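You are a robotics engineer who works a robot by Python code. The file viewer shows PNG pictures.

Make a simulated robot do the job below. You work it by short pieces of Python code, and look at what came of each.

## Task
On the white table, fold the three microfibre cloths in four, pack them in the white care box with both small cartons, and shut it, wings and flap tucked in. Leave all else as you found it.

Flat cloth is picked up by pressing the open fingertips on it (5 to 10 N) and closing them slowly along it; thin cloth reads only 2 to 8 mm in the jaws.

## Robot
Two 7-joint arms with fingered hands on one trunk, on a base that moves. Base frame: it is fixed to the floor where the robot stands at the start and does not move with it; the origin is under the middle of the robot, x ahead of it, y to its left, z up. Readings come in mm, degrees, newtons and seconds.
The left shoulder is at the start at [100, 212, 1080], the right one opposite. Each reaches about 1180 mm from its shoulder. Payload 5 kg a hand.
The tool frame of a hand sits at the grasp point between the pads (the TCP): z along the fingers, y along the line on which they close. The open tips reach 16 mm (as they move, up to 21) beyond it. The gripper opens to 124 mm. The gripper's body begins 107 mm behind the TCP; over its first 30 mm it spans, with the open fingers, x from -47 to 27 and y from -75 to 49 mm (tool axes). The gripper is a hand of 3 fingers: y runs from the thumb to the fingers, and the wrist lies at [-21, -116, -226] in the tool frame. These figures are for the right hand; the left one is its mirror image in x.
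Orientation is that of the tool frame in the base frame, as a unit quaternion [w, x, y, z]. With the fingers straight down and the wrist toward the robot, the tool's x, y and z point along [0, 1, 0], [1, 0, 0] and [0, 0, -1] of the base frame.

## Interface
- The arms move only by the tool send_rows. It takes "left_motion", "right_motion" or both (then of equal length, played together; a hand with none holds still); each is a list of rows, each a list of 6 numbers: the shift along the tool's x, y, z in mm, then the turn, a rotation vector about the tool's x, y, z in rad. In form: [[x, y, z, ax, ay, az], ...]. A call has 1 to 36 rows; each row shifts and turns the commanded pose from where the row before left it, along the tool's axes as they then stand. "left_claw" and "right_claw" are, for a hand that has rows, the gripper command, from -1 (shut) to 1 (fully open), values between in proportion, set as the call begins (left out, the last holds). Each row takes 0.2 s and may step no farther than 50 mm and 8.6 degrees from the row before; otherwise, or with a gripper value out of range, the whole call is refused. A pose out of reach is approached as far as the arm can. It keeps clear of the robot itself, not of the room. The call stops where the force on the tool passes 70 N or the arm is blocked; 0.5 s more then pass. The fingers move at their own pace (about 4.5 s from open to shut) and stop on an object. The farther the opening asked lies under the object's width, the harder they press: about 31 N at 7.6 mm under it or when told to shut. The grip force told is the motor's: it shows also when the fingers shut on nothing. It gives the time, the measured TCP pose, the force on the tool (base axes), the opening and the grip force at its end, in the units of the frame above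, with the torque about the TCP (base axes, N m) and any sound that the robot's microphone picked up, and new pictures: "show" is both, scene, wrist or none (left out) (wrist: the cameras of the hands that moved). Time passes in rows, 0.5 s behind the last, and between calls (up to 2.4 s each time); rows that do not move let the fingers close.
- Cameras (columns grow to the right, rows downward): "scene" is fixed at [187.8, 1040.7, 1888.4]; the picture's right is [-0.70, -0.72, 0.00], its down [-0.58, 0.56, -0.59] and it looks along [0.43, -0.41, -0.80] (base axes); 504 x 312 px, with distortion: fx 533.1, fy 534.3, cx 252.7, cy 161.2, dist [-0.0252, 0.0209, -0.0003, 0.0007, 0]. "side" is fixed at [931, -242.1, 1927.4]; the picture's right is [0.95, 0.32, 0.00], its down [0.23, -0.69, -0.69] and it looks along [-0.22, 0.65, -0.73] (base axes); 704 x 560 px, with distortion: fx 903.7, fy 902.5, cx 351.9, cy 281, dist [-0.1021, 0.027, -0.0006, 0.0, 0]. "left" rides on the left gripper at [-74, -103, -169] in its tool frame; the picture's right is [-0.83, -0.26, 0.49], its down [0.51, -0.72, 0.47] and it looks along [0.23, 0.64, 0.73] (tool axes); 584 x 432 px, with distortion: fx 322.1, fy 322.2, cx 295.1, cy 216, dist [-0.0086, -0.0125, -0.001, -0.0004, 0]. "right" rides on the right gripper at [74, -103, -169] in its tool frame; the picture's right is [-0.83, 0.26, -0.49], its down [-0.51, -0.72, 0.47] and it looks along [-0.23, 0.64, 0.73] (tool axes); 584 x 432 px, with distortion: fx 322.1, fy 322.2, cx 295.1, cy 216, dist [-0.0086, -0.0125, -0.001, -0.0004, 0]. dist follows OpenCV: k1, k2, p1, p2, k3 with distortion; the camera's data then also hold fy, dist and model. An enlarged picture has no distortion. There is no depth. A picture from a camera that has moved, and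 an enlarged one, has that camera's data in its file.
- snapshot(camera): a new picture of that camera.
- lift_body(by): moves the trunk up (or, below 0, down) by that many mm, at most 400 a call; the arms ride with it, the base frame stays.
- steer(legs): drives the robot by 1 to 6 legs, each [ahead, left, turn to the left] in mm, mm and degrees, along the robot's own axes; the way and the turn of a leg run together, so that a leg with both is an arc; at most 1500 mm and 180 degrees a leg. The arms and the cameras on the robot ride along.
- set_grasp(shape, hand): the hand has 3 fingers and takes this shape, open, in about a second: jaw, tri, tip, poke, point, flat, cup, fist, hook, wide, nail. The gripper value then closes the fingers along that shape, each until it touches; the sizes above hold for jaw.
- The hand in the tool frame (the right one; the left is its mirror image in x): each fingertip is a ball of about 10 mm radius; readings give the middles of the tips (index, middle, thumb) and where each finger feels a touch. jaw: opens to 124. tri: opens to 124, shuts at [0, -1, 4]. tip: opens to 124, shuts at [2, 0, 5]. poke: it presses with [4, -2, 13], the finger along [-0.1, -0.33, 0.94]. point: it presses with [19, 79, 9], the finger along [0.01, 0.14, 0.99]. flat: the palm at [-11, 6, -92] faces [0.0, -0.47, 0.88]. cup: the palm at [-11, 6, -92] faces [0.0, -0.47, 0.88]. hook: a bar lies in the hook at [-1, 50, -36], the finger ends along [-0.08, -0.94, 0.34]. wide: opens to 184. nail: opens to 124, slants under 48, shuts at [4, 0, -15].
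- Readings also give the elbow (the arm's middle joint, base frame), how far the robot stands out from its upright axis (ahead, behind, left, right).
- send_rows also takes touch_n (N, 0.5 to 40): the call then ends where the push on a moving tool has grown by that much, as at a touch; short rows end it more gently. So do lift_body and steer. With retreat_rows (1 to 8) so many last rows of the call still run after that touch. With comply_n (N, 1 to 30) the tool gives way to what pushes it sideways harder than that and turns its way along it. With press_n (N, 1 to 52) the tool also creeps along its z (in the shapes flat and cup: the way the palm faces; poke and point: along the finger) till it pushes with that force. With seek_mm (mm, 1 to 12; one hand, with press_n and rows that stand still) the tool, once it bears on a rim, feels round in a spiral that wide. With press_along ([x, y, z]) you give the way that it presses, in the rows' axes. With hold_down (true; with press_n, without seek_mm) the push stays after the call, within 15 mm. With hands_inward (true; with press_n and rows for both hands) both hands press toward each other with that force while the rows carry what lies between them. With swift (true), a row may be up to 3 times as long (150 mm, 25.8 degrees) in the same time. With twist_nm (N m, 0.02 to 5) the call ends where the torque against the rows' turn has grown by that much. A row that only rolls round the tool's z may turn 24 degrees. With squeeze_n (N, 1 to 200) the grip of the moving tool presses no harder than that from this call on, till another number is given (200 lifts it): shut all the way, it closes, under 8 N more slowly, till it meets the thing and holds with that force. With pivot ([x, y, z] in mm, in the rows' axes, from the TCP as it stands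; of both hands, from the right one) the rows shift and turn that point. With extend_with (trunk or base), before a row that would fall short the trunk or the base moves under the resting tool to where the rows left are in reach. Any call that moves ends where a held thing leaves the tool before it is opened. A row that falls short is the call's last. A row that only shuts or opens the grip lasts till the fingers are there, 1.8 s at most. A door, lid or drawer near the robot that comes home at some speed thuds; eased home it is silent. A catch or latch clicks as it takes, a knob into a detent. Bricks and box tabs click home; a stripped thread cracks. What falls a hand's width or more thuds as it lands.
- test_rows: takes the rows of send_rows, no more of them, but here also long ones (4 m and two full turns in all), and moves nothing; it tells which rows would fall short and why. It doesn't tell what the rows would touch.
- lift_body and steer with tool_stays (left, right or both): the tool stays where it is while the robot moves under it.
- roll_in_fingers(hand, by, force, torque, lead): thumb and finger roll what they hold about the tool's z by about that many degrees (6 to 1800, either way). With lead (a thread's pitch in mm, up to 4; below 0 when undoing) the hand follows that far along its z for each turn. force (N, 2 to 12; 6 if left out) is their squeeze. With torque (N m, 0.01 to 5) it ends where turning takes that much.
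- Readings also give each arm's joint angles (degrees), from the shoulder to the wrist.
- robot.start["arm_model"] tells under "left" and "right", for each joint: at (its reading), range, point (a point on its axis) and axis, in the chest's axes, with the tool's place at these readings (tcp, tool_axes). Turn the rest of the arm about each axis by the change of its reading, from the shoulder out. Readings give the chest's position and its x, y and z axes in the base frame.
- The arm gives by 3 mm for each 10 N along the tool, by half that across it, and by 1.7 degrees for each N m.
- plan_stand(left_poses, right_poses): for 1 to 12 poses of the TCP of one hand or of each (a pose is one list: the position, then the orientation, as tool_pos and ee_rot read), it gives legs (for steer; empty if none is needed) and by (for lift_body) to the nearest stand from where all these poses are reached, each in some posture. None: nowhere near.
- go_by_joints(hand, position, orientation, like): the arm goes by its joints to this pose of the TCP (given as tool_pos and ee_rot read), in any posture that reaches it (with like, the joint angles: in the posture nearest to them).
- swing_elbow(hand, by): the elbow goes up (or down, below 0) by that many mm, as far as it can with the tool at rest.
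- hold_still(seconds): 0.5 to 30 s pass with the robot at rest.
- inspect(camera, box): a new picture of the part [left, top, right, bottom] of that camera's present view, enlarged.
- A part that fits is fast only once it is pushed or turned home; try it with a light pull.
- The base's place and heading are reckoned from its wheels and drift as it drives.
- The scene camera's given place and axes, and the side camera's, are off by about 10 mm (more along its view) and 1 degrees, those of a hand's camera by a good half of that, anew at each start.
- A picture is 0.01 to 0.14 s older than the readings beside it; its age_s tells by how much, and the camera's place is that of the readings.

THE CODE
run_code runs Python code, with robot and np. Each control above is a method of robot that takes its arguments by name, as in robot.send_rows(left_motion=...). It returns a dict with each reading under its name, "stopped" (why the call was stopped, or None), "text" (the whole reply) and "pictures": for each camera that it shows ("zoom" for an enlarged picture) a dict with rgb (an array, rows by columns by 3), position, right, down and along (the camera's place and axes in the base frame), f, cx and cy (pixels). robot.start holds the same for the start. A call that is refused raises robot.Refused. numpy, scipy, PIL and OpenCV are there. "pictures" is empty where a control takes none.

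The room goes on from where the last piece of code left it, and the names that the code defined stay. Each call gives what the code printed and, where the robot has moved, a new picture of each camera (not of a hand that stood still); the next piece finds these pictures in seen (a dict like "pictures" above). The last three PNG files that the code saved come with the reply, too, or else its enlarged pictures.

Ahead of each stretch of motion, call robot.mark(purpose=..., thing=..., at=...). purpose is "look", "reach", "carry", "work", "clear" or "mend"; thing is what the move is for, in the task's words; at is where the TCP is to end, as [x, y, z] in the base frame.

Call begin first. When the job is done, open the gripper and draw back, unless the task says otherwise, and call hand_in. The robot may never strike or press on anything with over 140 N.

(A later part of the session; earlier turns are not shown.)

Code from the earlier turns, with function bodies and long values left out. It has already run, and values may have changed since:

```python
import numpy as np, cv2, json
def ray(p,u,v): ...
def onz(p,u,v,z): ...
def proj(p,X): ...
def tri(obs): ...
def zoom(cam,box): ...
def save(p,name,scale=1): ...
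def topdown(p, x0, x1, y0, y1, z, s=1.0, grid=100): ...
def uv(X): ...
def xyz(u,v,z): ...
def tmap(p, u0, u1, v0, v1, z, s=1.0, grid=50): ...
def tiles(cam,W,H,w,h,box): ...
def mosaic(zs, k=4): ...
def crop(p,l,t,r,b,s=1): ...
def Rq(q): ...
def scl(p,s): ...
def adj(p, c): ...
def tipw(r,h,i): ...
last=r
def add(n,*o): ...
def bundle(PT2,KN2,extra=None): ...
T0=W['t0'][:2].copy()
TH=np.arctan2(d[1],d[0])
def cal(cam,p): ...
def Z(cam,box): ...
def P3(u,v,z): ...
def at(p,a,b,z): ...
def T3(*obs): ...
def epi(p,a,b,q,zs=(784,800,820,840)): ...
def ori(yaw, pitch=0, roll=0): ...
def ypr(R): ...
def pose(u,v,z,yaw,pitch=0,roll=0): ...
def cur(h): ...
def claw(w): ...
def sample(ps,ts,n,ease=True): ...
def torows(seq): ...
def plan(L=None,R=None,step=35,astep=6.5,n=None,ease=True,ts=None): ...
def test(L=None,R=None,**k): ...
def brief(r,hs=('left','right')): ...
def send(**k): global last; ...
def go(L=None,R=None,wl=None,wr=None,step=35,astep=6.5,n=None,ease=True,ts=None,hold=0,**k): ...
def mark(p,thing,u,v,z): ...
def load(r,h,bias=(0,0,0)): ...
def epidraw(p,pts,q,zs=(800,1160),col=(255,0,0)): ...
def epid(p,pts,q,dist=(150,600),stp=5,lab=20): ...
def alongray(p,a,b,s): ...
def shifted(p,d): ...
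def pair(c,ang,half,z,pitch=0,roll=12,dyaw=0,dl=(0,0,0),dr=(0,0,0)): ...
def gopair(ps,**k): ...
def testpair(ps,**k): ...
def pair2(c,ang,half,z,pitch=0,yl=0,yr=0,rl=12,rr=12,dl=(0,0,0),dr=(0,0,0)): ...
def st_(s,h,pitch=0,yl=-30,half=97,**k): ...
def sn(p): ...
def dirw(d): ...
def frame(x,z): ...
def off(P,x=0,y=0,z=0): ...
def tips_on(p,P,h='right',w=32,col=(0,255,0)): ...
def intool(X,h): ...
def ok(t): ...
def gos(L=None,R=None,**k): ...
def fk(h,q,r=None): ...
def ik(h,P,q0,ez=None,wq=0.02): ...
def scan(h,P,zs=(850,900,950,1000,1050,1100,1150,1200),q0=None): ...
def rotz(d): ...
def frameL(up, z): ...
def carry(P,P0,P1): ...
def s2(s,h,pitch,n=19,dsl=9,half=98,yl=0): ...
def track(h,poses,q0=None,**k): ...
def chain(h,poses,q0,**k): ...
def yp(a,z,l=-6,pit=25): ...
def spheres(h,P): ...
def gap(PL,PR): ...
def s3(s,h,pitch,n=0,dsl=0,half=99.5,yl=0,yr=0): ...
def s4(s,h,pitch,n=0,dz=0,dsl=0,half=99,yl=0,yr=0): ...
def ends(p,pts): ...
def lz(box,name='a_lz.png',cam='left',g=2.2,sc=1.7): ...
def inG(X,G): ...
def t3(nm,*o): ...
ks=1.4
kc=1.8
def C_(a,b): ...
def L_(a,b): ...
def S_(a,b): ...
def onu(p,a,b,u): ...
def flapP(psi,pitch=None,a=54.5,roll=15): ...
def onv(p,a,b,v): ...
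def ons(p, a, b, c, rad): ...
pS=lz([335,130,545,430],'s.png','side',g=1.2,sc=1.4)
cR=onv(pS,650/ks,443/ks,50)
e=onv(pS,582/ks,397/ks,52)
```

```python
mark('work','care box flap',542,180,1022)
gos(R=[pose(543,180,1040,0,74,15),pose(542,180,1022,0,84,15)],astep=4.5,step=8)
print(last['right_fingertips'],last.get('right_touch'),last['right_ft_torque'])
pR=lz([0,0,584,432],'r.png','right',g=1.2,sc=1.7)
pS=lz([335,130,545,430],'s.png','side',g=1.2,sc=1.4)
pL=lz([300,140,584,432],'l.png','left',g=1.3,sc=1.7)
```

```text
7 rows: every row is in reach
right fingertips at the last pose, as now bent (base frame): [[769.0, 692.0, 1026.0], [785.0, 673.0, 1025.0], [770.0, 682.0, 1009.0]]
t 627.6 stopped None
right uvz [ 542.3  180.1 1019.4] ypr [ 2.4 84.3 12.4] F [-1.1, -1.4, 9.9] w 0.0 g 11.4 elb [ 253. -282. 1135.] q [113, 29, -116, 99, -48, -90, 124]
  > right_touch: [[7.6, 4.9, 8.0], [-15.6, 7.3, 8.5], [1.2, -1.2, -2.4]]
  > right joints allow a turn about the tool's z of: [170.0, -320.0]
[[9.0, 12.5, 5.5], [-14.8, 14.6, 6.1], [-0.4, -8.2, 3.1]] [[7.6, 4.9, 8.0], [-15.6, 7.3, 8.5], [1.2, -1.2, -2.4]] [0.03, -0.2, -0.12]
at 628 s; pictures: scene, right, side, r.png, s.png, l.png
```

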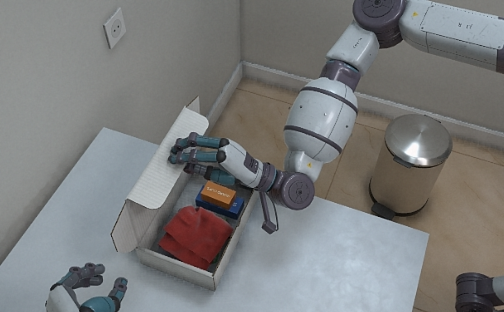

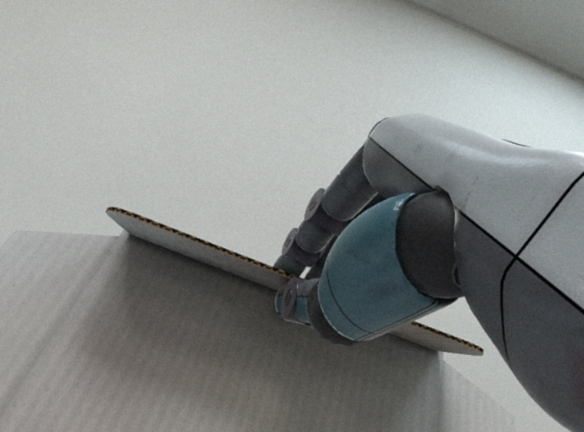

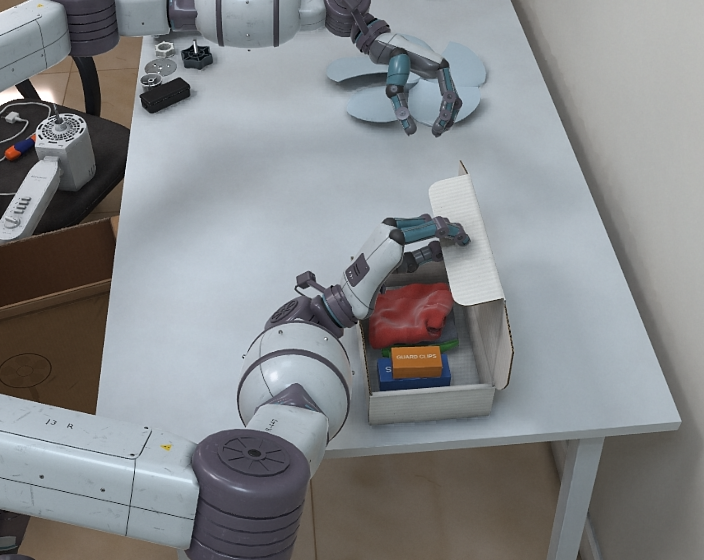

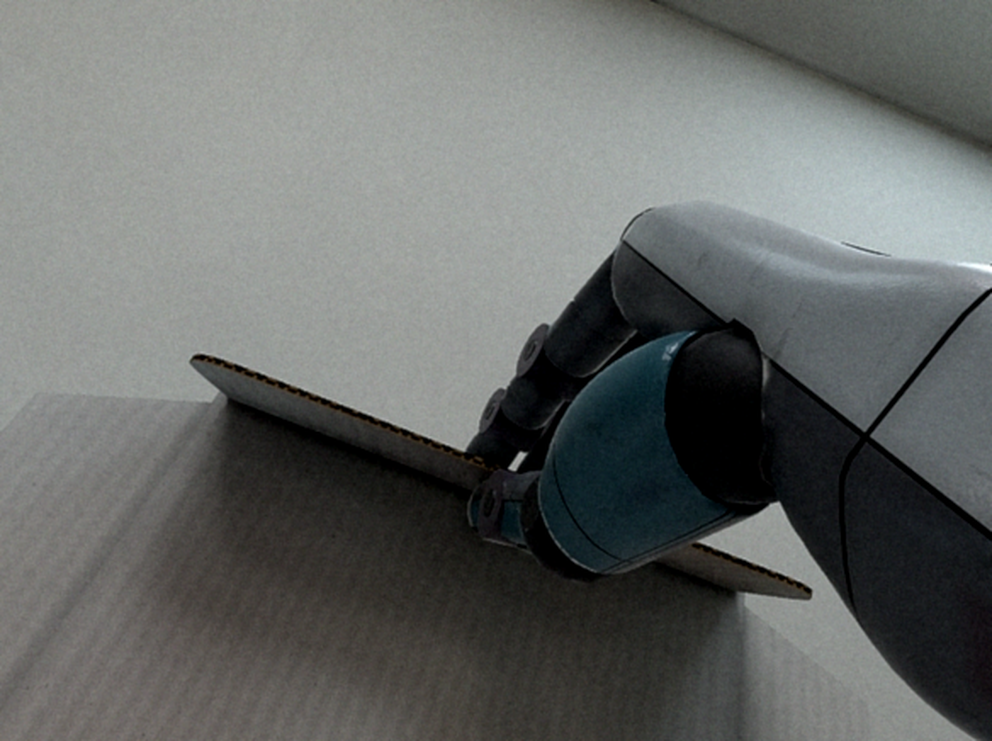

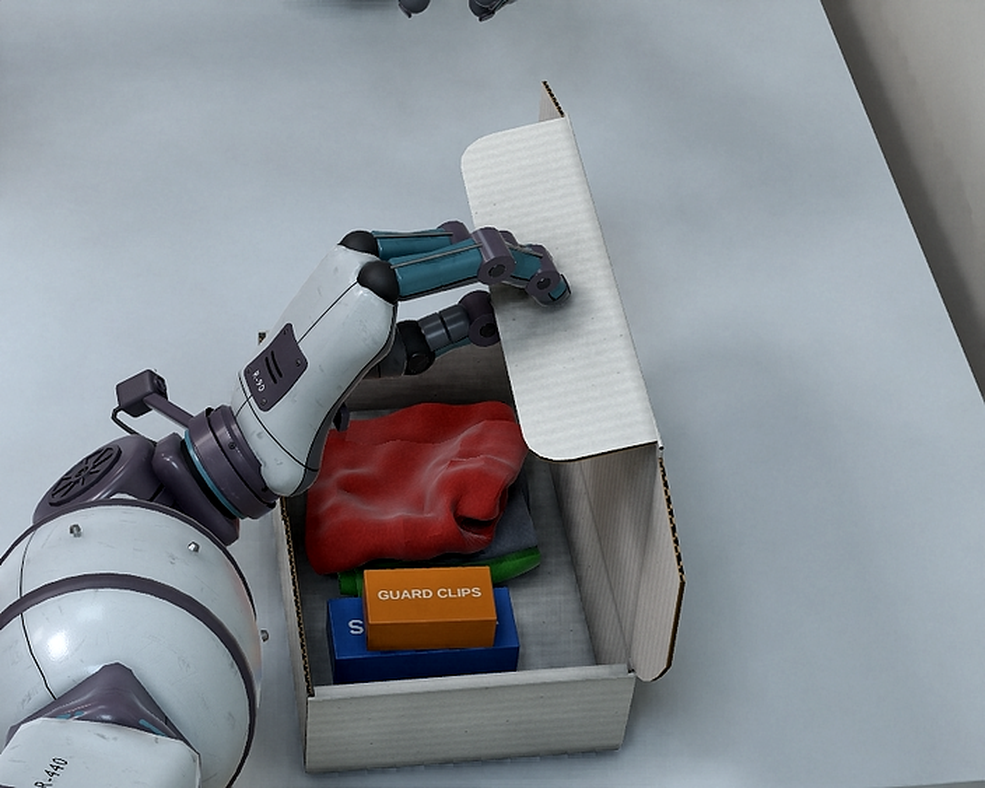

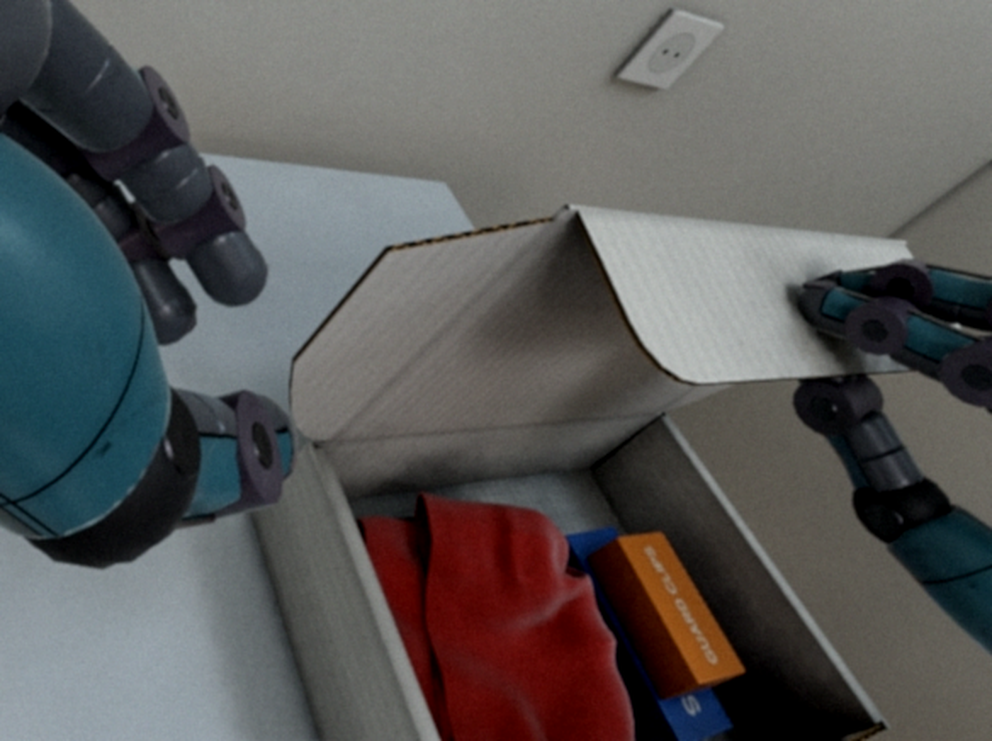

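```python
cR=onv(pS,659/ks,444/ks,50);e=onv(pS,558/ks,461/ks,52)
print('held: crease',cR,'edge',e,'abs angle',np.degrees(np.arctan2(cR[0]-e[0],e[2]-cR[2])))
mark('work','care box flap',542,180,1019)
r=send(right_motion=[[0.]*6]*5,right_claw=claw(52))
print(last['right_fingertips'],last.get('right_touch'),last['right_ft_torque'])
pS=lz([335,130,545,430],'s.png','side',g=1.2,sc=1.4)
pL=lz([300,140,584,432],'l.png','left',g=1.3,sc=1.7)
```

```text
held: crease [ 587.9   50.  1036.1] edge [ 537.7   52.  1025.7] abs angle 101.70446488830623
t 631.1 stopped None
right uvz [ 541.   180.9 1022.6] ypr [-0.5 85.1 15.4] F [-0.6, 0.2, 2.8] w 51.6 g 0.1 elb [ 253. -282. 1135.] q [113, 29, -116, 99, -48, -90, 124]
  > left_mean force: [0.11, -1.01, -0.48]
  > right_mean force: [-0.34, -0.53, 3.25]
  > right_touch: [[9.3, 27.9, 3.5], -, -]
  > right joints allow a turn about the tool's z of: [170.0, -320.0]
[[7.1, 34.6, 4.7], [-15.9, 35.2, 4.9], [0.2, -37.2, 4.2]] [[9.3, 27.9, 3.5], None, None] [-0.08, 0.03, -0.07]
at 631 s; pictures: scene, right, side, s.png, l.png
```

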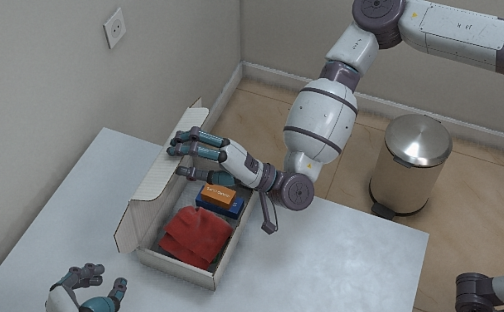

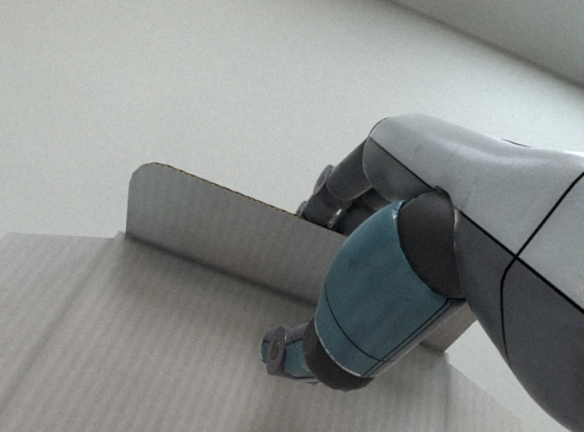

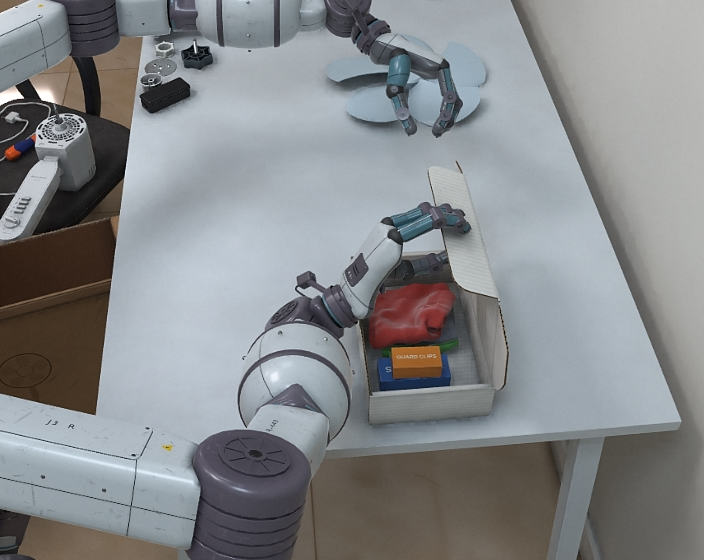

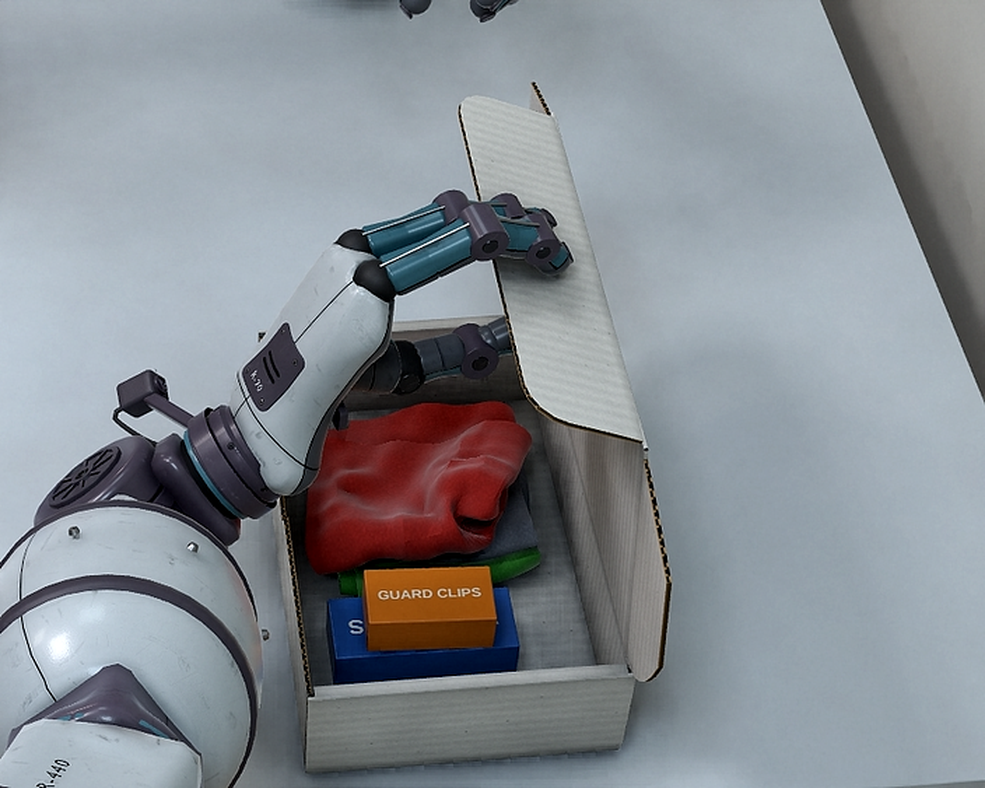

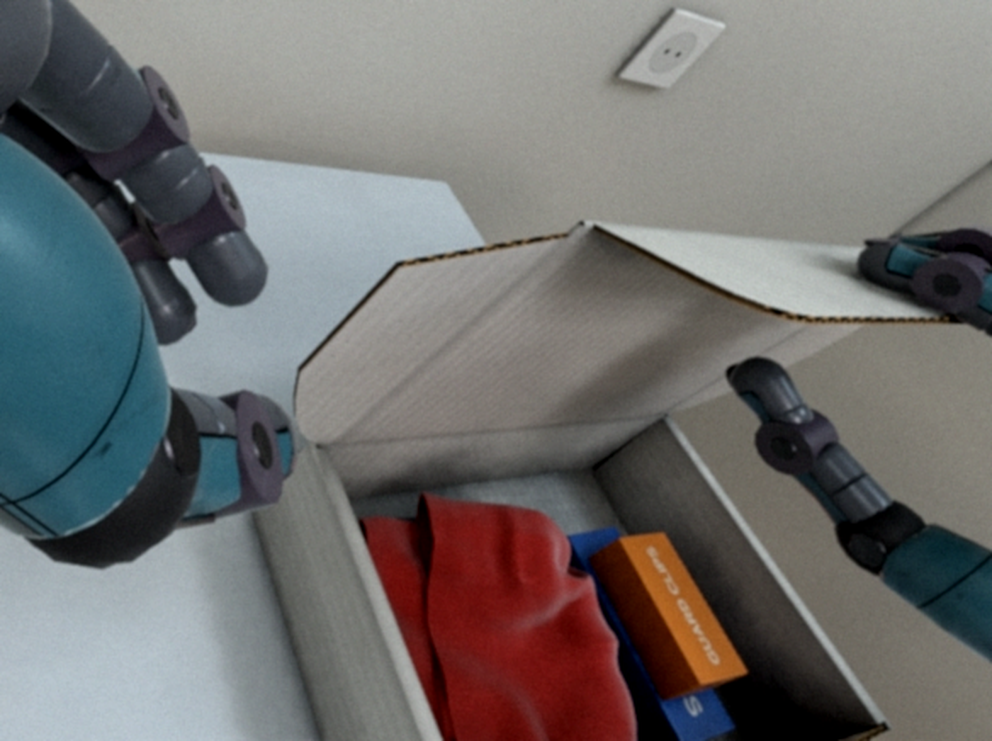

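```python
def hsph(h,w):
    s=1 if h=='right' else -1;a=w/2
    S=[]
    for x,nm in((9,'idx'),(-16,'mid')):
        S+=[(nm+'tip',x,a+10,5,10),(nm+'d',x,a+22,-15,12),(nm+'m',x,a*.6+42,-42,13),(nm+'p',x,a*.3+44,-68,12),(nm+'k',x,42,-92,16)]
    S+=[('thtip',0,-a-11,4,10),('thd',0,-a-18,-25,12),('thm',0,-a*.6-32,-55,15),('thb',0,-50,-98,25),('palm',-5,0,-115,35),('palm2',-10,-45,-150,40),('cuff',-15,-80,-190,42),('wrist',-21,-116,-226,65),('cam',74,-103,-169,25)]
    return [(n,np.array([x*s,y,z],float),r) for n,x,y,z,r in S]
OFF={'left':np.array([0,-10.,7]),'right':np.array([0,0,4.5])}
def uvx(X):
    X=np.array(X,float);c,s=np.cos(TH),np.sin(TH);d=X[:2]-np.array(T0[:2]);return np.array([c*d[0]+s*d[1],-s*d[0]+c*d[1],X[2]])
BOX=dict(uh=593.,zh=857.,vl=312.,vr=48.,L=176.)
def lidax(th):
    t=np.radians(th);return np.array([-np.cos(t),0,np.sin(t)]),np.array([-np.sin(t),0,-np.cos(t)])
def wingpt(h,th,phi,s,r,o=0):
    d,n=lidax(th);sg=1 if h=='left' else -1;p=np.radians(phi);out=np.array([0,sg,0.])
    c=np.array([BOX['uh'],BOX['vl'] if sg>0 else BOX['vr'],BOX['zh']])
    return c+s*d+r*(np.cos(p)*out+np.sin(p)*n)+o*(np.sin(p)*out-np.cos(p)*n)
def flappt(th,psi,a,v=180,o=0):
    d,n=lidax(th);p=np.radians(psi);return np.array([BOX['uh'],v,BOX['zh']])+BOX['L']*d+a*(np.cos(p)*d+np.sin(p)*n)+o*(np.sin(p)*d-np.cos(p)*n)
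def panels(th,phi,psi):
    d,n=lidax(th);H=np.array([BOX['uh'],0,BOX['zh']]);vs=np.arange(BOX['vr'],BOX['vl']+1,4.)
    Pn={'lid':np.array([H+s*d+[0,v,0] for s in np.arange(0,177,4.) for v in vs]),
        'flap':np.array([flappt(th,psi,a,v) for a in np.arange(0,71,3.5) for v in vs[1:-1]])}
    for h in('left','right'):
        Pn['wing']=np.r_[Pn.get('wing',np.zeros((0,3))),[wingpt(h,th,phi,s,r) for s in np.arange(4,175,3.) for r in np.arange(0,63,3.) if s<=173-r*26/62 and (s>=78 or (r/62)**2+((78-s)/76)**2<=1)]]
    dv=(BOX['vl']+BOX['vr'])/2-180;du=BOX['uh']-593
    Pn['walls']=np.array([[u+du,v+dv,z] for z in np.arange(785,858,6.) for u in np.arange(411,594,3.5) for v in(36,44,315,323)]+[[u+du,v+dv,z] for z in np.arange(785,858,6.) for u in(411,415,593) for v in np.arange(36,324,4.)])
    return Pn
def clear(h,P,w,Pn,skip=()):
    out={}
    for n,c,r in hsph(h,w):
        X=uvx(P[0]+P[1]@c)+OFF[h]
        for pn,pts in Pn.items():
            if (n,pn) in skip: continue
            dd=np.linalg.norm(pts-X,axis=1).min()-r-1.5
            if pn not in out or dd<out[pn][0]: out[pn]=(round(dd),n)
        if 'table' not in out or X[2]-r-784<out['table'][0]: out['table']=(round(X[2]-r-784),n)
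    return out
def at_tool(h,X,Rm,c):
    # pose whose tool point c lies at the true table point X
    X=np.array(X,float)-OFF[h];return (xyz(*X)-Rm@np.array(c,float),Rm)
RHO=45
def wingP(h,phi,yaw,s=122,r=37,th=90,rho=None):
    sg=1 if h=='left' else -1;rho=RHO if rho is None else rho
    return at_tool(h,wingpt(h,th,phi,s,r),ori(sg*yaw,0,-sg*rho),[0,0,4.5])
for rho in (30,45,60):
  for h in('left','right'):
    q=np.array(last[h+'_joint angles'],float) if h=='left' else np.array([130,30,-95,85,80,-60,70.])
    print(rho,h)
    for phi in(0,20,40,60,75,90):
        P=wingP(h,phi,phi,rho=rho);q,e,el=ik(h,P,q)
        print('  ',phi,np.round(q).astype(int).tolist(),round(e,1),el.round(0),'wrist',uvx(P[0]+P[1]@hsph(h,0)[-2][1]).round(0),clear(h,P,3,panels(90,phi,42))['flap'])
pS=lz([370,60,480,150],'s.png','side',g=1.2,sc=1.4)
pC=lz([40,245,150,312],'c.png','scene',g=1.4,sc=1.8)
```

```text
30 left
   0 [122, 38, -100, 67, 113, -39, 18] 0.0 [  48.  591. 1213.] wrist [ 477.  492. 1161.] (45, 'idxd')
   20 [124, 42, -103, 82, 78, -37, 67] 0.0 [  23.  614. 1227.] wrist [ 426.  442. 1161.] (46, 'idxd')
   40 [124, 42, -101, 91, 54, -52, 104] 0.0 [  24.  613. 1223.] wrist [ 395.  378. 1161.] (38, 'thb')
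   60 [124, 38, -101, 94, 46, -70, 127] 0.0 [  51.  588. 1225.] wrist [ 387.  307. 1161.] (31, 'thb')
   75 [124, 33, -101, 92, 46, -84, 140] 0.0 [  80.  555. 1226.] wrist [ 398.  254. 1161.] (23, 'palm')
   90 [123, 27, -100, 88, 49, -95, 151] 0.0 [ 110.  515. 1222.] wrist [ 423.  206. 1161.] (18, 'thb')
30 right
   0 [121, 51, -96, 93, 70, -42, 73] 0.0 [ 180. -448. 1205.] wrist [ 477. -122. 1164.] (45, 'idxd')
   20 [119, 51, -94, 101, 49, -58, 105] 0.0 [ 184. -442. 1198.] wrist [ 426.  -72. 1164.] (46, 'idxd')
   40 [119, 46, -94, 104, 42, -77, 127] 0.0 [ 207. -408. 1197.] wrist [ 395.   -8. 1164.] (38, 'thb')
   60 [119, 38, -94, 101, 43, -95, 144] 0.0 [ 235. -352. 1195.] wrist [ 387.   63. 1164.] (31, 'thb')
   75 [118, 32, -92, 96, 46, -107, 155] 0.0 [ 252. -302. 1189.] wrist [ 398.  116. 1164.] (23, 'palm')
   90 [118, 25, -93, 88, 51, -115, 167] 0.0 [ 265. -249. 1191.] wrist [ 423.  164. 1164.] (18, 'thb')
45 left
   0 [114, 39, -91, 63, 129, -40, 7] 0.0 [  41.  596. 1167.] wrist [ 477.  537. 1120.] (49, 'idxtip')
   20 [119, 46, -99, 82, 88, -25, 62] 0.0 [  -0.  632. 1194.] wrist [ 411.  484. 1120.] (49, 'idxtip')
   40 [111, 47, -87, 94, 43, -43, 110] 0.0 [ -13.  639. 1151.] wrist [ 366.  412. 1120.] (49, 'idxtip')
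   60 [109, 43, -86, 100, 29, -66, 134] 0.0 [  12.  617. 1137.] wrist [ 349.  329. 1120.] (48, 'idxtip')
   75 [109, 37, -85, 99, 26, -83, 145] 0.0 [  47.  584. 1130.] wrist [ 355.  266. 1120.] (48, 'idxtip')
   90 [109, 30, -85, 95, 25, -98, 154] 0.0 [  85.  539. 1124.] wrist [ 378.  206. 1120.] (45, 'thb')
45 right
   0 [115, 55, -93, 92, 77, -28, 71] 0.0 [ 161. -472. 1177.] wrist [ 477. -167. 1123.] (49, 'idxtip')
   20 [107, 55, -83, 104, 40, -47, 113] 0.0 [ 154. -475. 1143.] wrist [ 411. -114. 1123.] (49, 'idxtip')
   40 [106, 50, -82, 109, 27, -70, 135] 0.0 [ 177. -442. 1128.] wrist [ 366.  -42. 1123.] (49, 'idxtip')
   60 [106, 42, -82, 108, 24, -94, 149] 0.0 [ 212. -380. 1115.] wrist [ 349.   41. 1123.] (48, 'idxtip')
   75 [105, 34, -81, 103, 24, -109, 158] 0.0 [ 235. -322. 1105.] wrist [ 355.  104. 1123.] (48, 'idxtip')
   90 [113, 28, -90, 95, 35, -115, 172] 11.5 [ 258. -268. 1150.] wrist [ 378.  164. 1123.] (45, 'thb')
60 left
   0 [106, 39, -81, 58, 142, -44, -2] 0.0 [  37.  590. 1116.] wrist [ 477.  569. 1069.] (48, 'idxtip')
   20 [121, 47, -110, 80, 144, -9, 19] 0.0 [  -5.  636. 1202.] wrist [ 399.  515. 1069.] (49, 'idxtip')
   40 [145, 35, -147, 95, 164, 24, 31] 0.0 [  31.  578. 1346.] wrist [ 345.  437. 1069.] (48, 'idxtip')
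   60 [141, 35, -147, 99, 164, 43, 36] 74.7 [  40.  578. 1322.] wrist [ 321.  345. 1069.] (48, 'idxtip')
   75 [62, 12, -22, 103, 164, 75, -73] 0.1 [-28. 385. 825.] wrist [ 324.  274. 1069.] (48, 'idxtip')
   90 [64, 5, -26, 99, 148, 85, -64] 0.0 [ -3. 334. 828.] wrist [ 346.  206. 1069.] (47, 'idxtip')
60 right
   0 [105, 57, -85, 91, 94, -16, 58] 0.0 [ 144. -484. 1133.] wrist [ 477. -199. 1072.] (48, 'idxtip')
   20 [82, 54, -56, 104, 32, -39, 113] 0.0 [ 113. -480. 1033.] wrist [ 399. -145. 1072.] (49, 'idxtip')
   40 [78, 47, -53, 112, 10, -64, 133] 0.0 [ 122. -440.  989.] wrist [ 345.  -67. 1072.] (48, 'idxtip')
   60 [78, 37, -54, 112, -3, -90, 142] 0.0 [ 150. -367.  956.] wrist [ 321.   25. 1072.] (48, 'idxtip')
   75 [80, 29, -56, 107, -11, -106, 146] 0.0 [ 172. -300.  944.] wrist [ 324.   96. 1072.] (48, 'idxtip')
   90 [76, 15, -47, 98, -28, -115, 141] 0.0 [ 159. -198.  896.] wrist [ 346.  164. 1072.] (47, 'idxtip')
at 631 s; pictures: s.png, c.png
```

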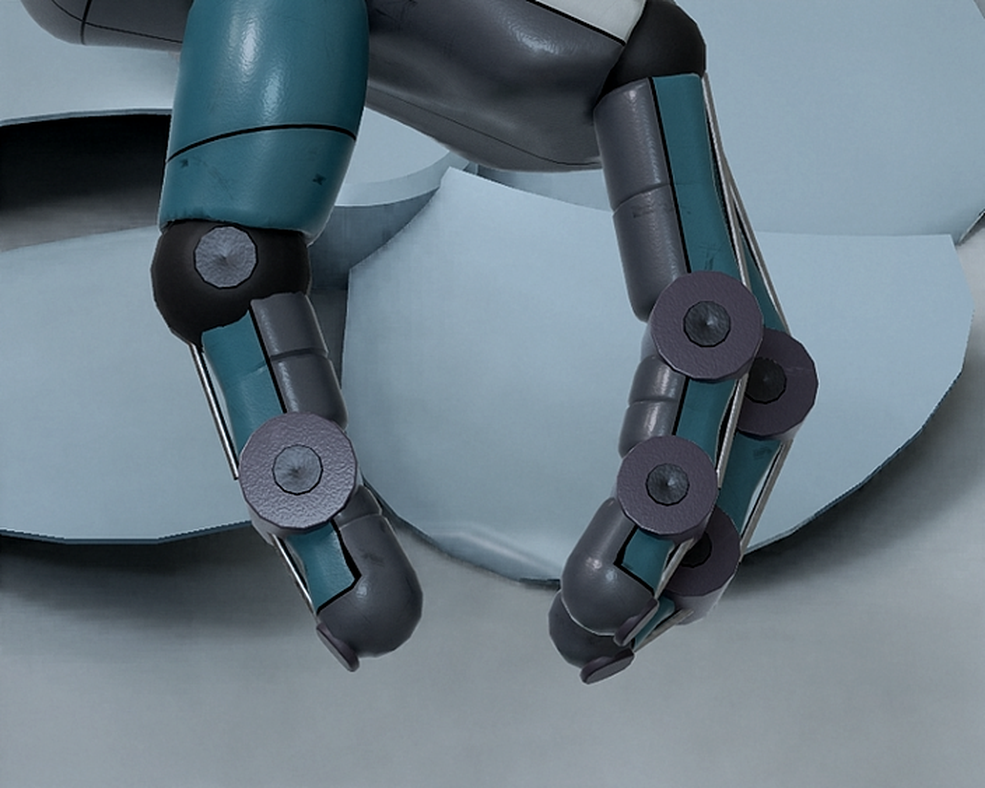

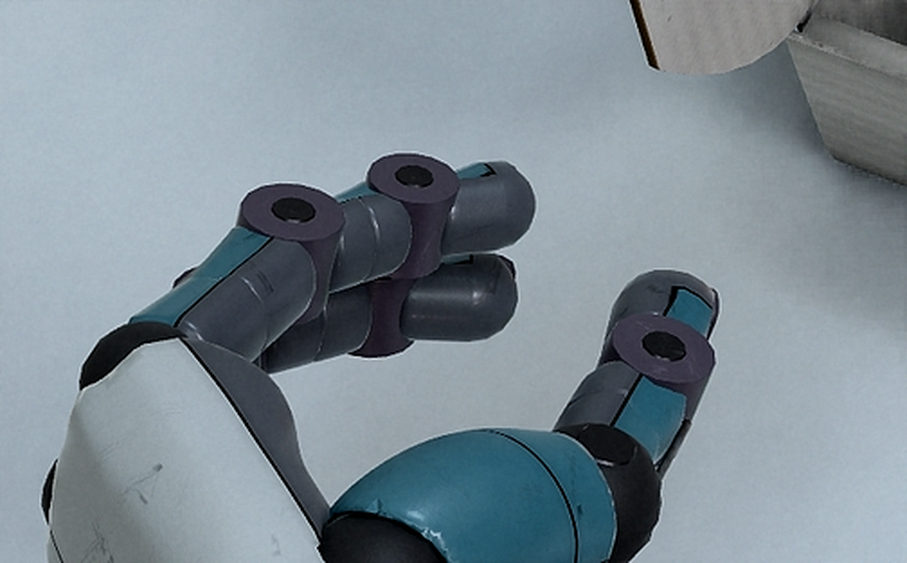

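```python
PL=cur('left');ft=last['left_fingertips']
for nm,t,s_,c_ in(('idx',ft[0],(610,585),(492,205)),('mid',ft[1],(596,622),(474,297)),('th',ft[2],(368,603),(662,322))):
    X,e=T3(S_(*s_),C_(*c_));print(nm,X,e,(X-uvx(PL[0]+PL[1]@np.array(t))).round(1))
GR=wingP('right',0,0);GL=wingP('left',0,0)
print(uv(GR[0]),uv(GL[0]))
wayR=[pose(546,180,1054,0,62,15),pose(520,176,1100,0,48,16),pose(492,95,1120,0,30,27),pose(525,-30,1085,0,10,40),off(GR,z=-72)]
rows,seqs=plan(R=wayR)
for P in seqs['right']: print(uv(P[0]).round(0),clear('right',P,40,panels(88,0,45)))
test(R=wayR,L=[off(GL,z=-72)])
```

```text
idx [ 564.6  448.7 1017.6] [0.2, 0.2] [ -1.6 -12.5   6.4]
mid [565.6 462.6 998.2] [0.1, 0.1] [ -1.7 -12.6   5.1]
th [ 519.8  456.4 1010.4] [0.3, 0.3] [  0.2 -10.9   5.2]
[593.    7.8 977.7] [593.  362.2 975.2]
[ 541.  181. 1023.] {'lid': (30, 'midtip'), 'flap': (-5, 'midtip'), 'wing': (115, 'midtip'), 'walls': (51, 'wrist'), 'table': (81, 'wrist')}
[ 541.  181. 1023.] {'lid': (29, 'midtip'), 'flap': (-5, 'midd'), 'wing': (115, 'midtip'), 'walls': (53, 'wrist'), 'table': (84, 'wrist')}
[ 543.  181. 1024.] {'lid': (28, 'midtip'), 'flap': (-8, 'midd'), 'wing': (114, 'midtip'), 'walls': (61, 'wrist'), 'table': (93, 'wrist')}
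[ 544.  180. 1027.] {'lid': (27, 'midtip'), 'flap': (-12, 'midd'), 'wing': (114, 'midtip'), 'walls': (76, 'wrist'), 'table': (111, 'wrist')}
[ 545.  180. 1033.] {'lid': (28, 'midtip'), 'flap': (-8, 'idxd'), 'wing': (114, 'midtip'), 'walls': (99, 'wrist'), 'table': (138, 'wrist')}
[ 546.  180. 1044.] {'lid': (33, 'midtip'), 'flap': (1, 'idxtip'), 'wing': (116, 'midtip'), 'walls': (132, 'wrist'), 'table': (175, 'wrist')}
[ 546.  180. 1057.] {'lid': (42, 'thtip'), 'flap': (11, 'idxtip'), 'wing': (120, 'midtip'), 'walls': (167, 'wrist'), 'table': (215, 'wrist')}
[ 533.  180. 1080.] {'lid': (62, 'thtip'), 'flap': (18, 'thtip'), 'wing': (132, 'midtip'), 'walls': (202, 'thtip'), 'table': (263, 'thtip')}
[ 520.  176. 1100.] {'lid': (85, 'thtip'), 'flap': (22, 'thtip'), 'wing': (140, 'midtip'), 'walls': (227, 'thtip'), 'table': (285, 'thtip')}
[ 513.  159. 1109.] {'lid': (92, 'midtip'), 'flap': (32, 'thtip'), 'wing': (134, 'midtip'), 'walls': (234, 'thtip'), 'table': (296, 'thtip')}
[ 504.  132. 1116.] {'lid': (99, 'midtip'), 'flap': (38, 'midtip'), 'wing': (123, 'midtip'), 'walls': (239, 'thtip'), 'table': (305, 'thtip')}
[ 494.  103. 1120.] {'lid': (103, 'midtip'), 'flap': (39, 'midtip'), 'wing': (114, 'midtip'), 'walls': (242, 'thtip'), 'table': (311, 'thtip')}
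[ 489.   74. 1118.] {'lid': (102, 'midtip'), 'flap': (35, 'midtip'), 'wing': (106, 'midtip'), 'walls': (239, 'thtip'), 'table': (312, 'thtip')}
[ 493.   35. 1111.] {'lid': (94, 'midtip'), 'flap': (34, 'midtip'), 'wing': (97, 'midtip'), 'walls': (233, 'thtip'), 'table': (307, 'thtip')}
[ 504.   -3. 1100.] {'lid': (93, 'midtip'), 'flap': (45, 'idxtip'), 'wing': (91, 'midtip'), 'walls': (227, 'thtip'), 'table': (299, 'thtip')}
[ 521.  -28. 1088.] {'lid': (89, 'idxtip'), 'flap': (62, 'idxtip'), 'wing': (79, 'midtip'), 'walls': (223, 'thtip'), 'table': (289, 'thtip')}
[ 542.  -37. 1072.] {'lid': (80, 'idxtip'), 'flap': (72, 'idxtip'), 'wing': (61, 'midtip'), 'walls': (213, 'thtip'), 'table': (272, 'midtip')}
[ 562.  -43. 1055.] {'lid': (75, 'idxtip'), 'flap': (77, 'idxtip'), 'wing': (48, 'midtip'), 'walls': (197, 'midtip'), 'table': (253, 'midtip')}
[ 579.  -44. 1041.] {'lid': (75, 'idxtip'), 'flap': (79, 'idxtip'), 'wing': (43, 'midtip'), 'walls': (185, 'midtip'), 'table': (237, 'midtip')}
[ 589.  -44. 1032.] {'lid': (77, 'idxtip'), 'flap': (80, 'idxtip'), 'wing': (40, 'thtip'), 'walls': (177, 'midtip'), 'table': (228, 'midtip')}
[ 593.  -43. 1029.] {'lid': (77, 'idxtip'), 'flap': (81, 'idxtip'), 'wing': (36, 'thtip'), 'walls': (174, 'midtip'), 'table': (224, 'midtip')}
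20 rows: every row is in reach
left fingertips at the last pose, as now bent (base frame): [[743.0, 913.0, 1028.0], [737.0, 929.0, 1013.0], [698.0, 901.0, 1024.0]]
right fingertips at the last pose, as now bent (base frame): [[935.0, 518.0, 1021.0], [942.0, 502.0, 1005.0], [872.0, 484.0, 1019.0]]
at 631 s; pictures: scene, side
```

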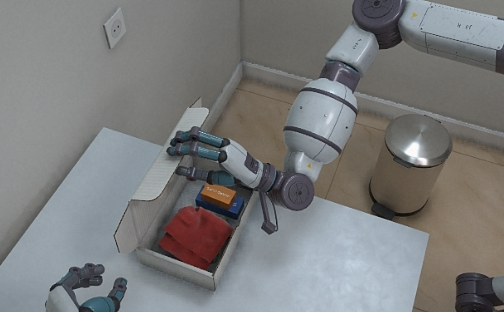

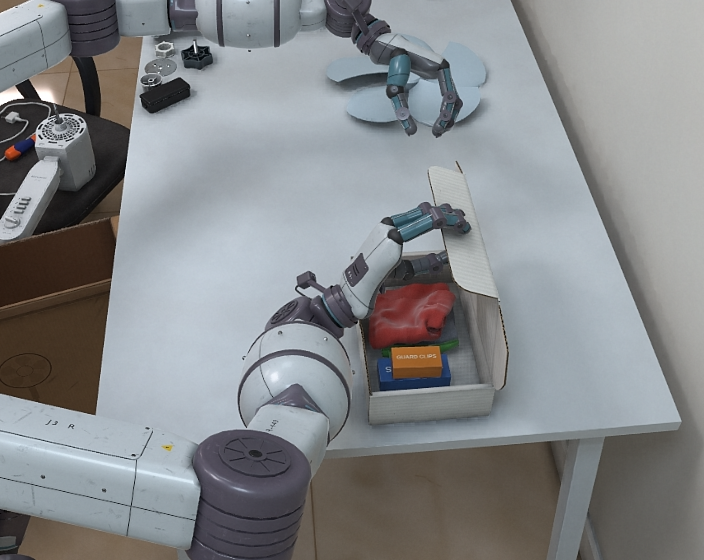

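```python
OFF['left']=np.array([-1,-12.,5.5])
GL=wingP('left',0,0)
wayR[-1]=off(GR,z=-62)
mark('reach','care box wings',593,8,978)
gos(R=wayR,L=[off(GL,z=-62)],wl=36)
pS=lz([335,100,585,430],'s.png','side',g=1.2,sc=1.4)
pC=lz([70,50,290,312],'c.png','scene',g=1.2,sc=1.8)
```

```text
21 rows: every row is in reach
left fingertips at the last pose, as now bent (base frame): [[746.0, 909.0, 1023.0], [740.0, 925.0, 1007.0], [701.0, 897.0, 1018.0]]
right fingertips at the last pose, as now bent (base frame): [[932.0, 525.0, 1014.0], [939.0, 508.0, 998.0], [869.0, 490.0, 1011.0]]
t 635.8 stopped None
left uvz [ 593.8  408.1 1020.7] ypr [  0.1   0.1 -45.1] F [-0.1, -1.0, -0.6] w 36.8 g 0.1 elb [  35.  602. 1182.] q [116, 40, -89, 59, 130, -46, 5]
right uvz [ 595.7  -37.2 1013.5] ypr [-0.1 -1.7 44.3] F [0.5, -0.1, -0.2] w 51.9 g 0.1 elb [ 146. -488. 1229.] q [127, 58, -105, 92, 92, -27, 62]
  > left joints allow a turn about the tool's z of: [50.0, -100.0]
  > right joints allow a turn about the tool's z of: [160.0, -10.0]
at 636 s; pictures: scene, right, left, side, s.png, c.png
```

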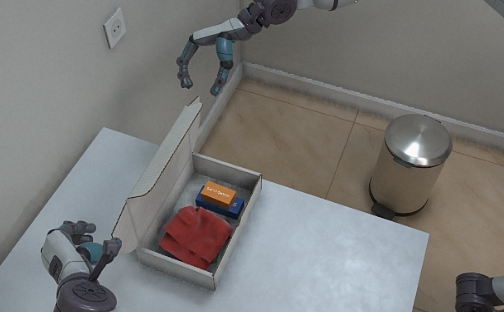

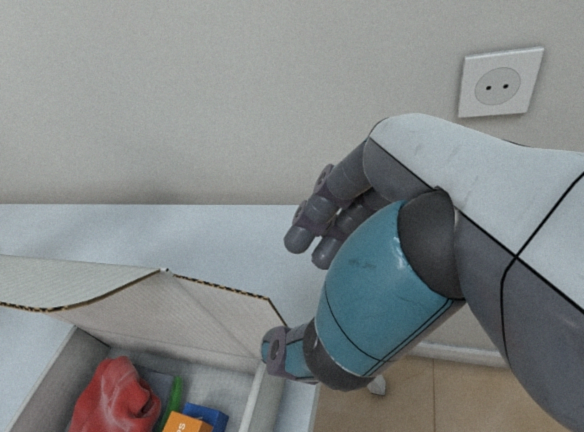

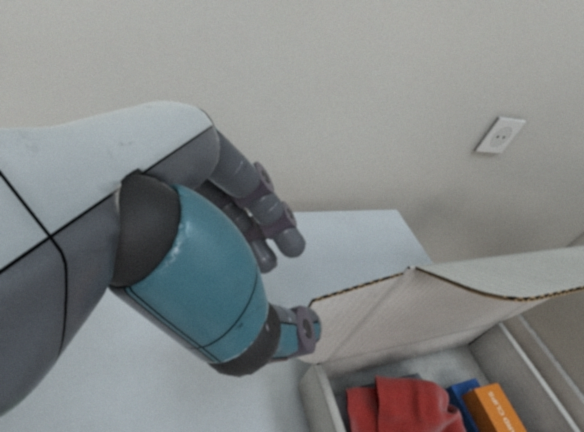

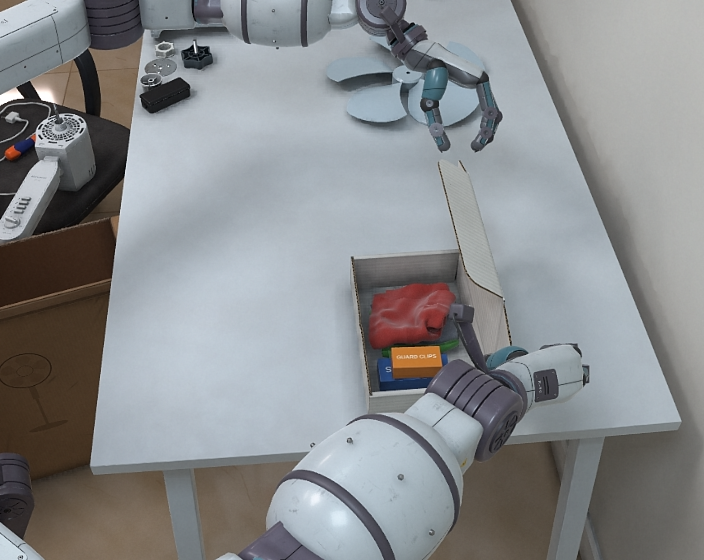

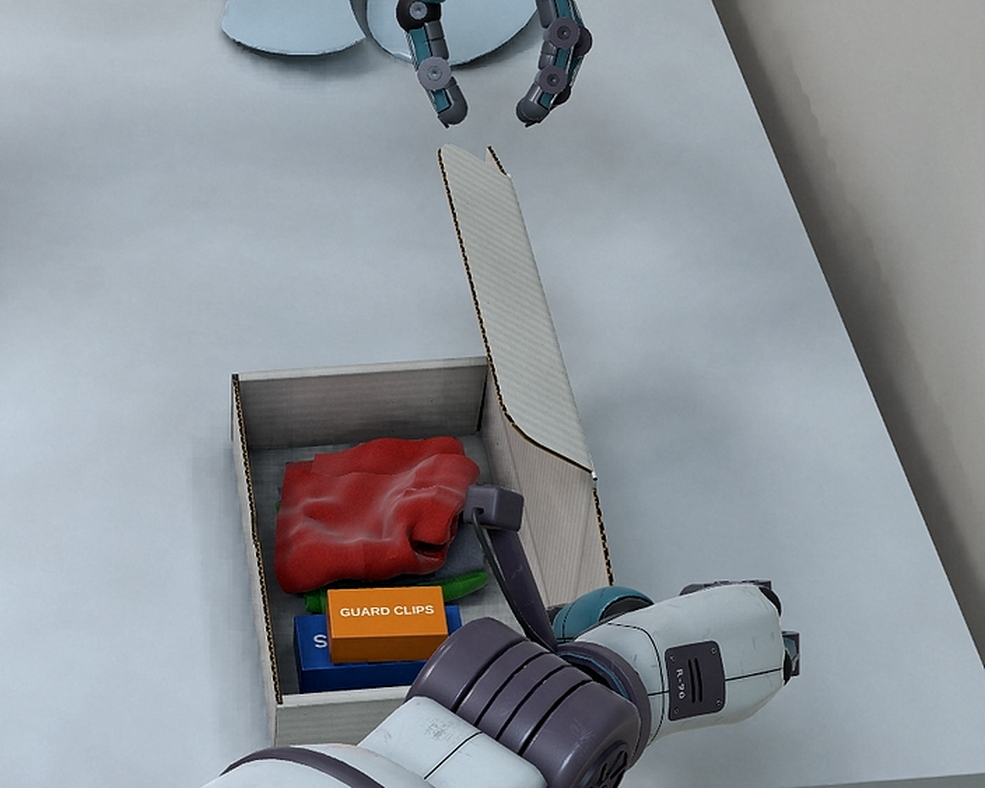

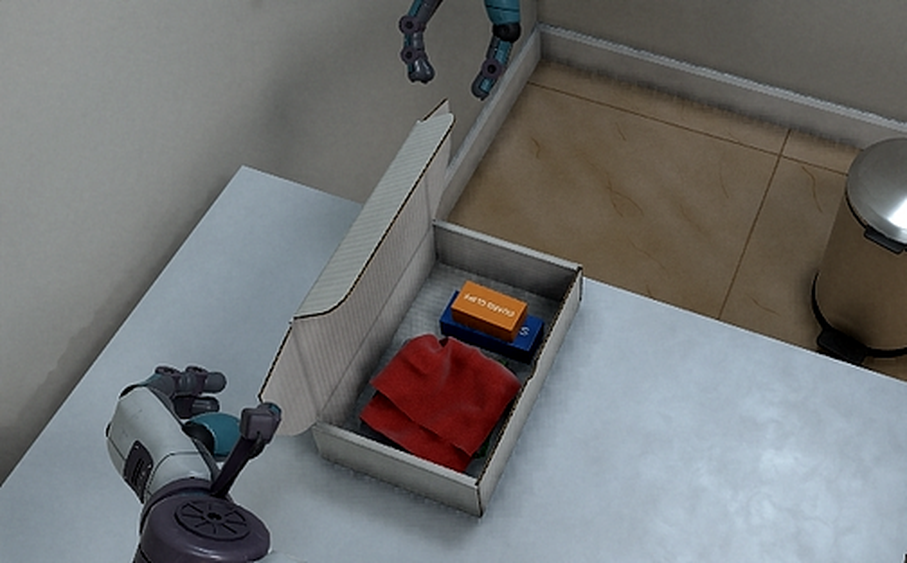

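```python
cR=onv(pS,594/ks,474/ks,50);e=onv(pS,524/ks,436/ks,52)
print('crease R',cR,'edge',e,'abs angle',np.degrees(np.arctan2(cR[0]-e[0],e[2]-cR[2])))
print('L wing corner',T3(C_(260,398),S_(490,147)),'L crease',T3(C_(292,319),S_(511,176)),'R wing corner',onv(pC,447/kc,99/kc,-13.8))
print('front L rim',T3(C_(478,483),S_(235,375)))
PR=cur('right');ft=last['right_fingertips']
for t in ft: print('right tip predicted in scene',(proj(pC,PR[0]+PR[1]@np.array(t)+[0,0,4.5])[0]*kc).round(0))
pR=lz([120,200,360,400],'r.png','right',g=1.2,sc=1.7)
pL=lz([250,200,490,400],'l.png','left',g=1.4,sc=1.7)
pC2=lz([165,50,245,125],'c.png','scene',g=1.5,sc=1.8)
for t in ft: print('right tip predicted in scene2',(proj(pC2,PR[0]+PR[1]@np.array(t)+[0,0,4.5])[0]*kc).round(0))
```

```text
crease R [ 587.1   50.  1037.2] edge [ 544.6   52.  1070. ] abs angle 52.34030743315833
L wing corner (array([ 587. ,  375.7, 1003.8]), [1.0, 1.0]) L crease (array([ 586.5,  308.8, 1035. ]), [0.5, 0.5]) R wing corner [ 589.1  -13.8 1004.5]
front L rim (array([411.2, 318.7, 859.3]), [0.2, 0.2])
right tip predicted in scene [416.  70.]
right tip predicted in scene [426.  71.]
right tip predicted in scene [480.  86.]
right tip predicted in scene2 [299. 243.]
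right tip predicted in scene2 [333. 247.]
right tip predicted in scene2 [524. 301.]
at 636 s; pictures: r.png, l.png, c.png
```

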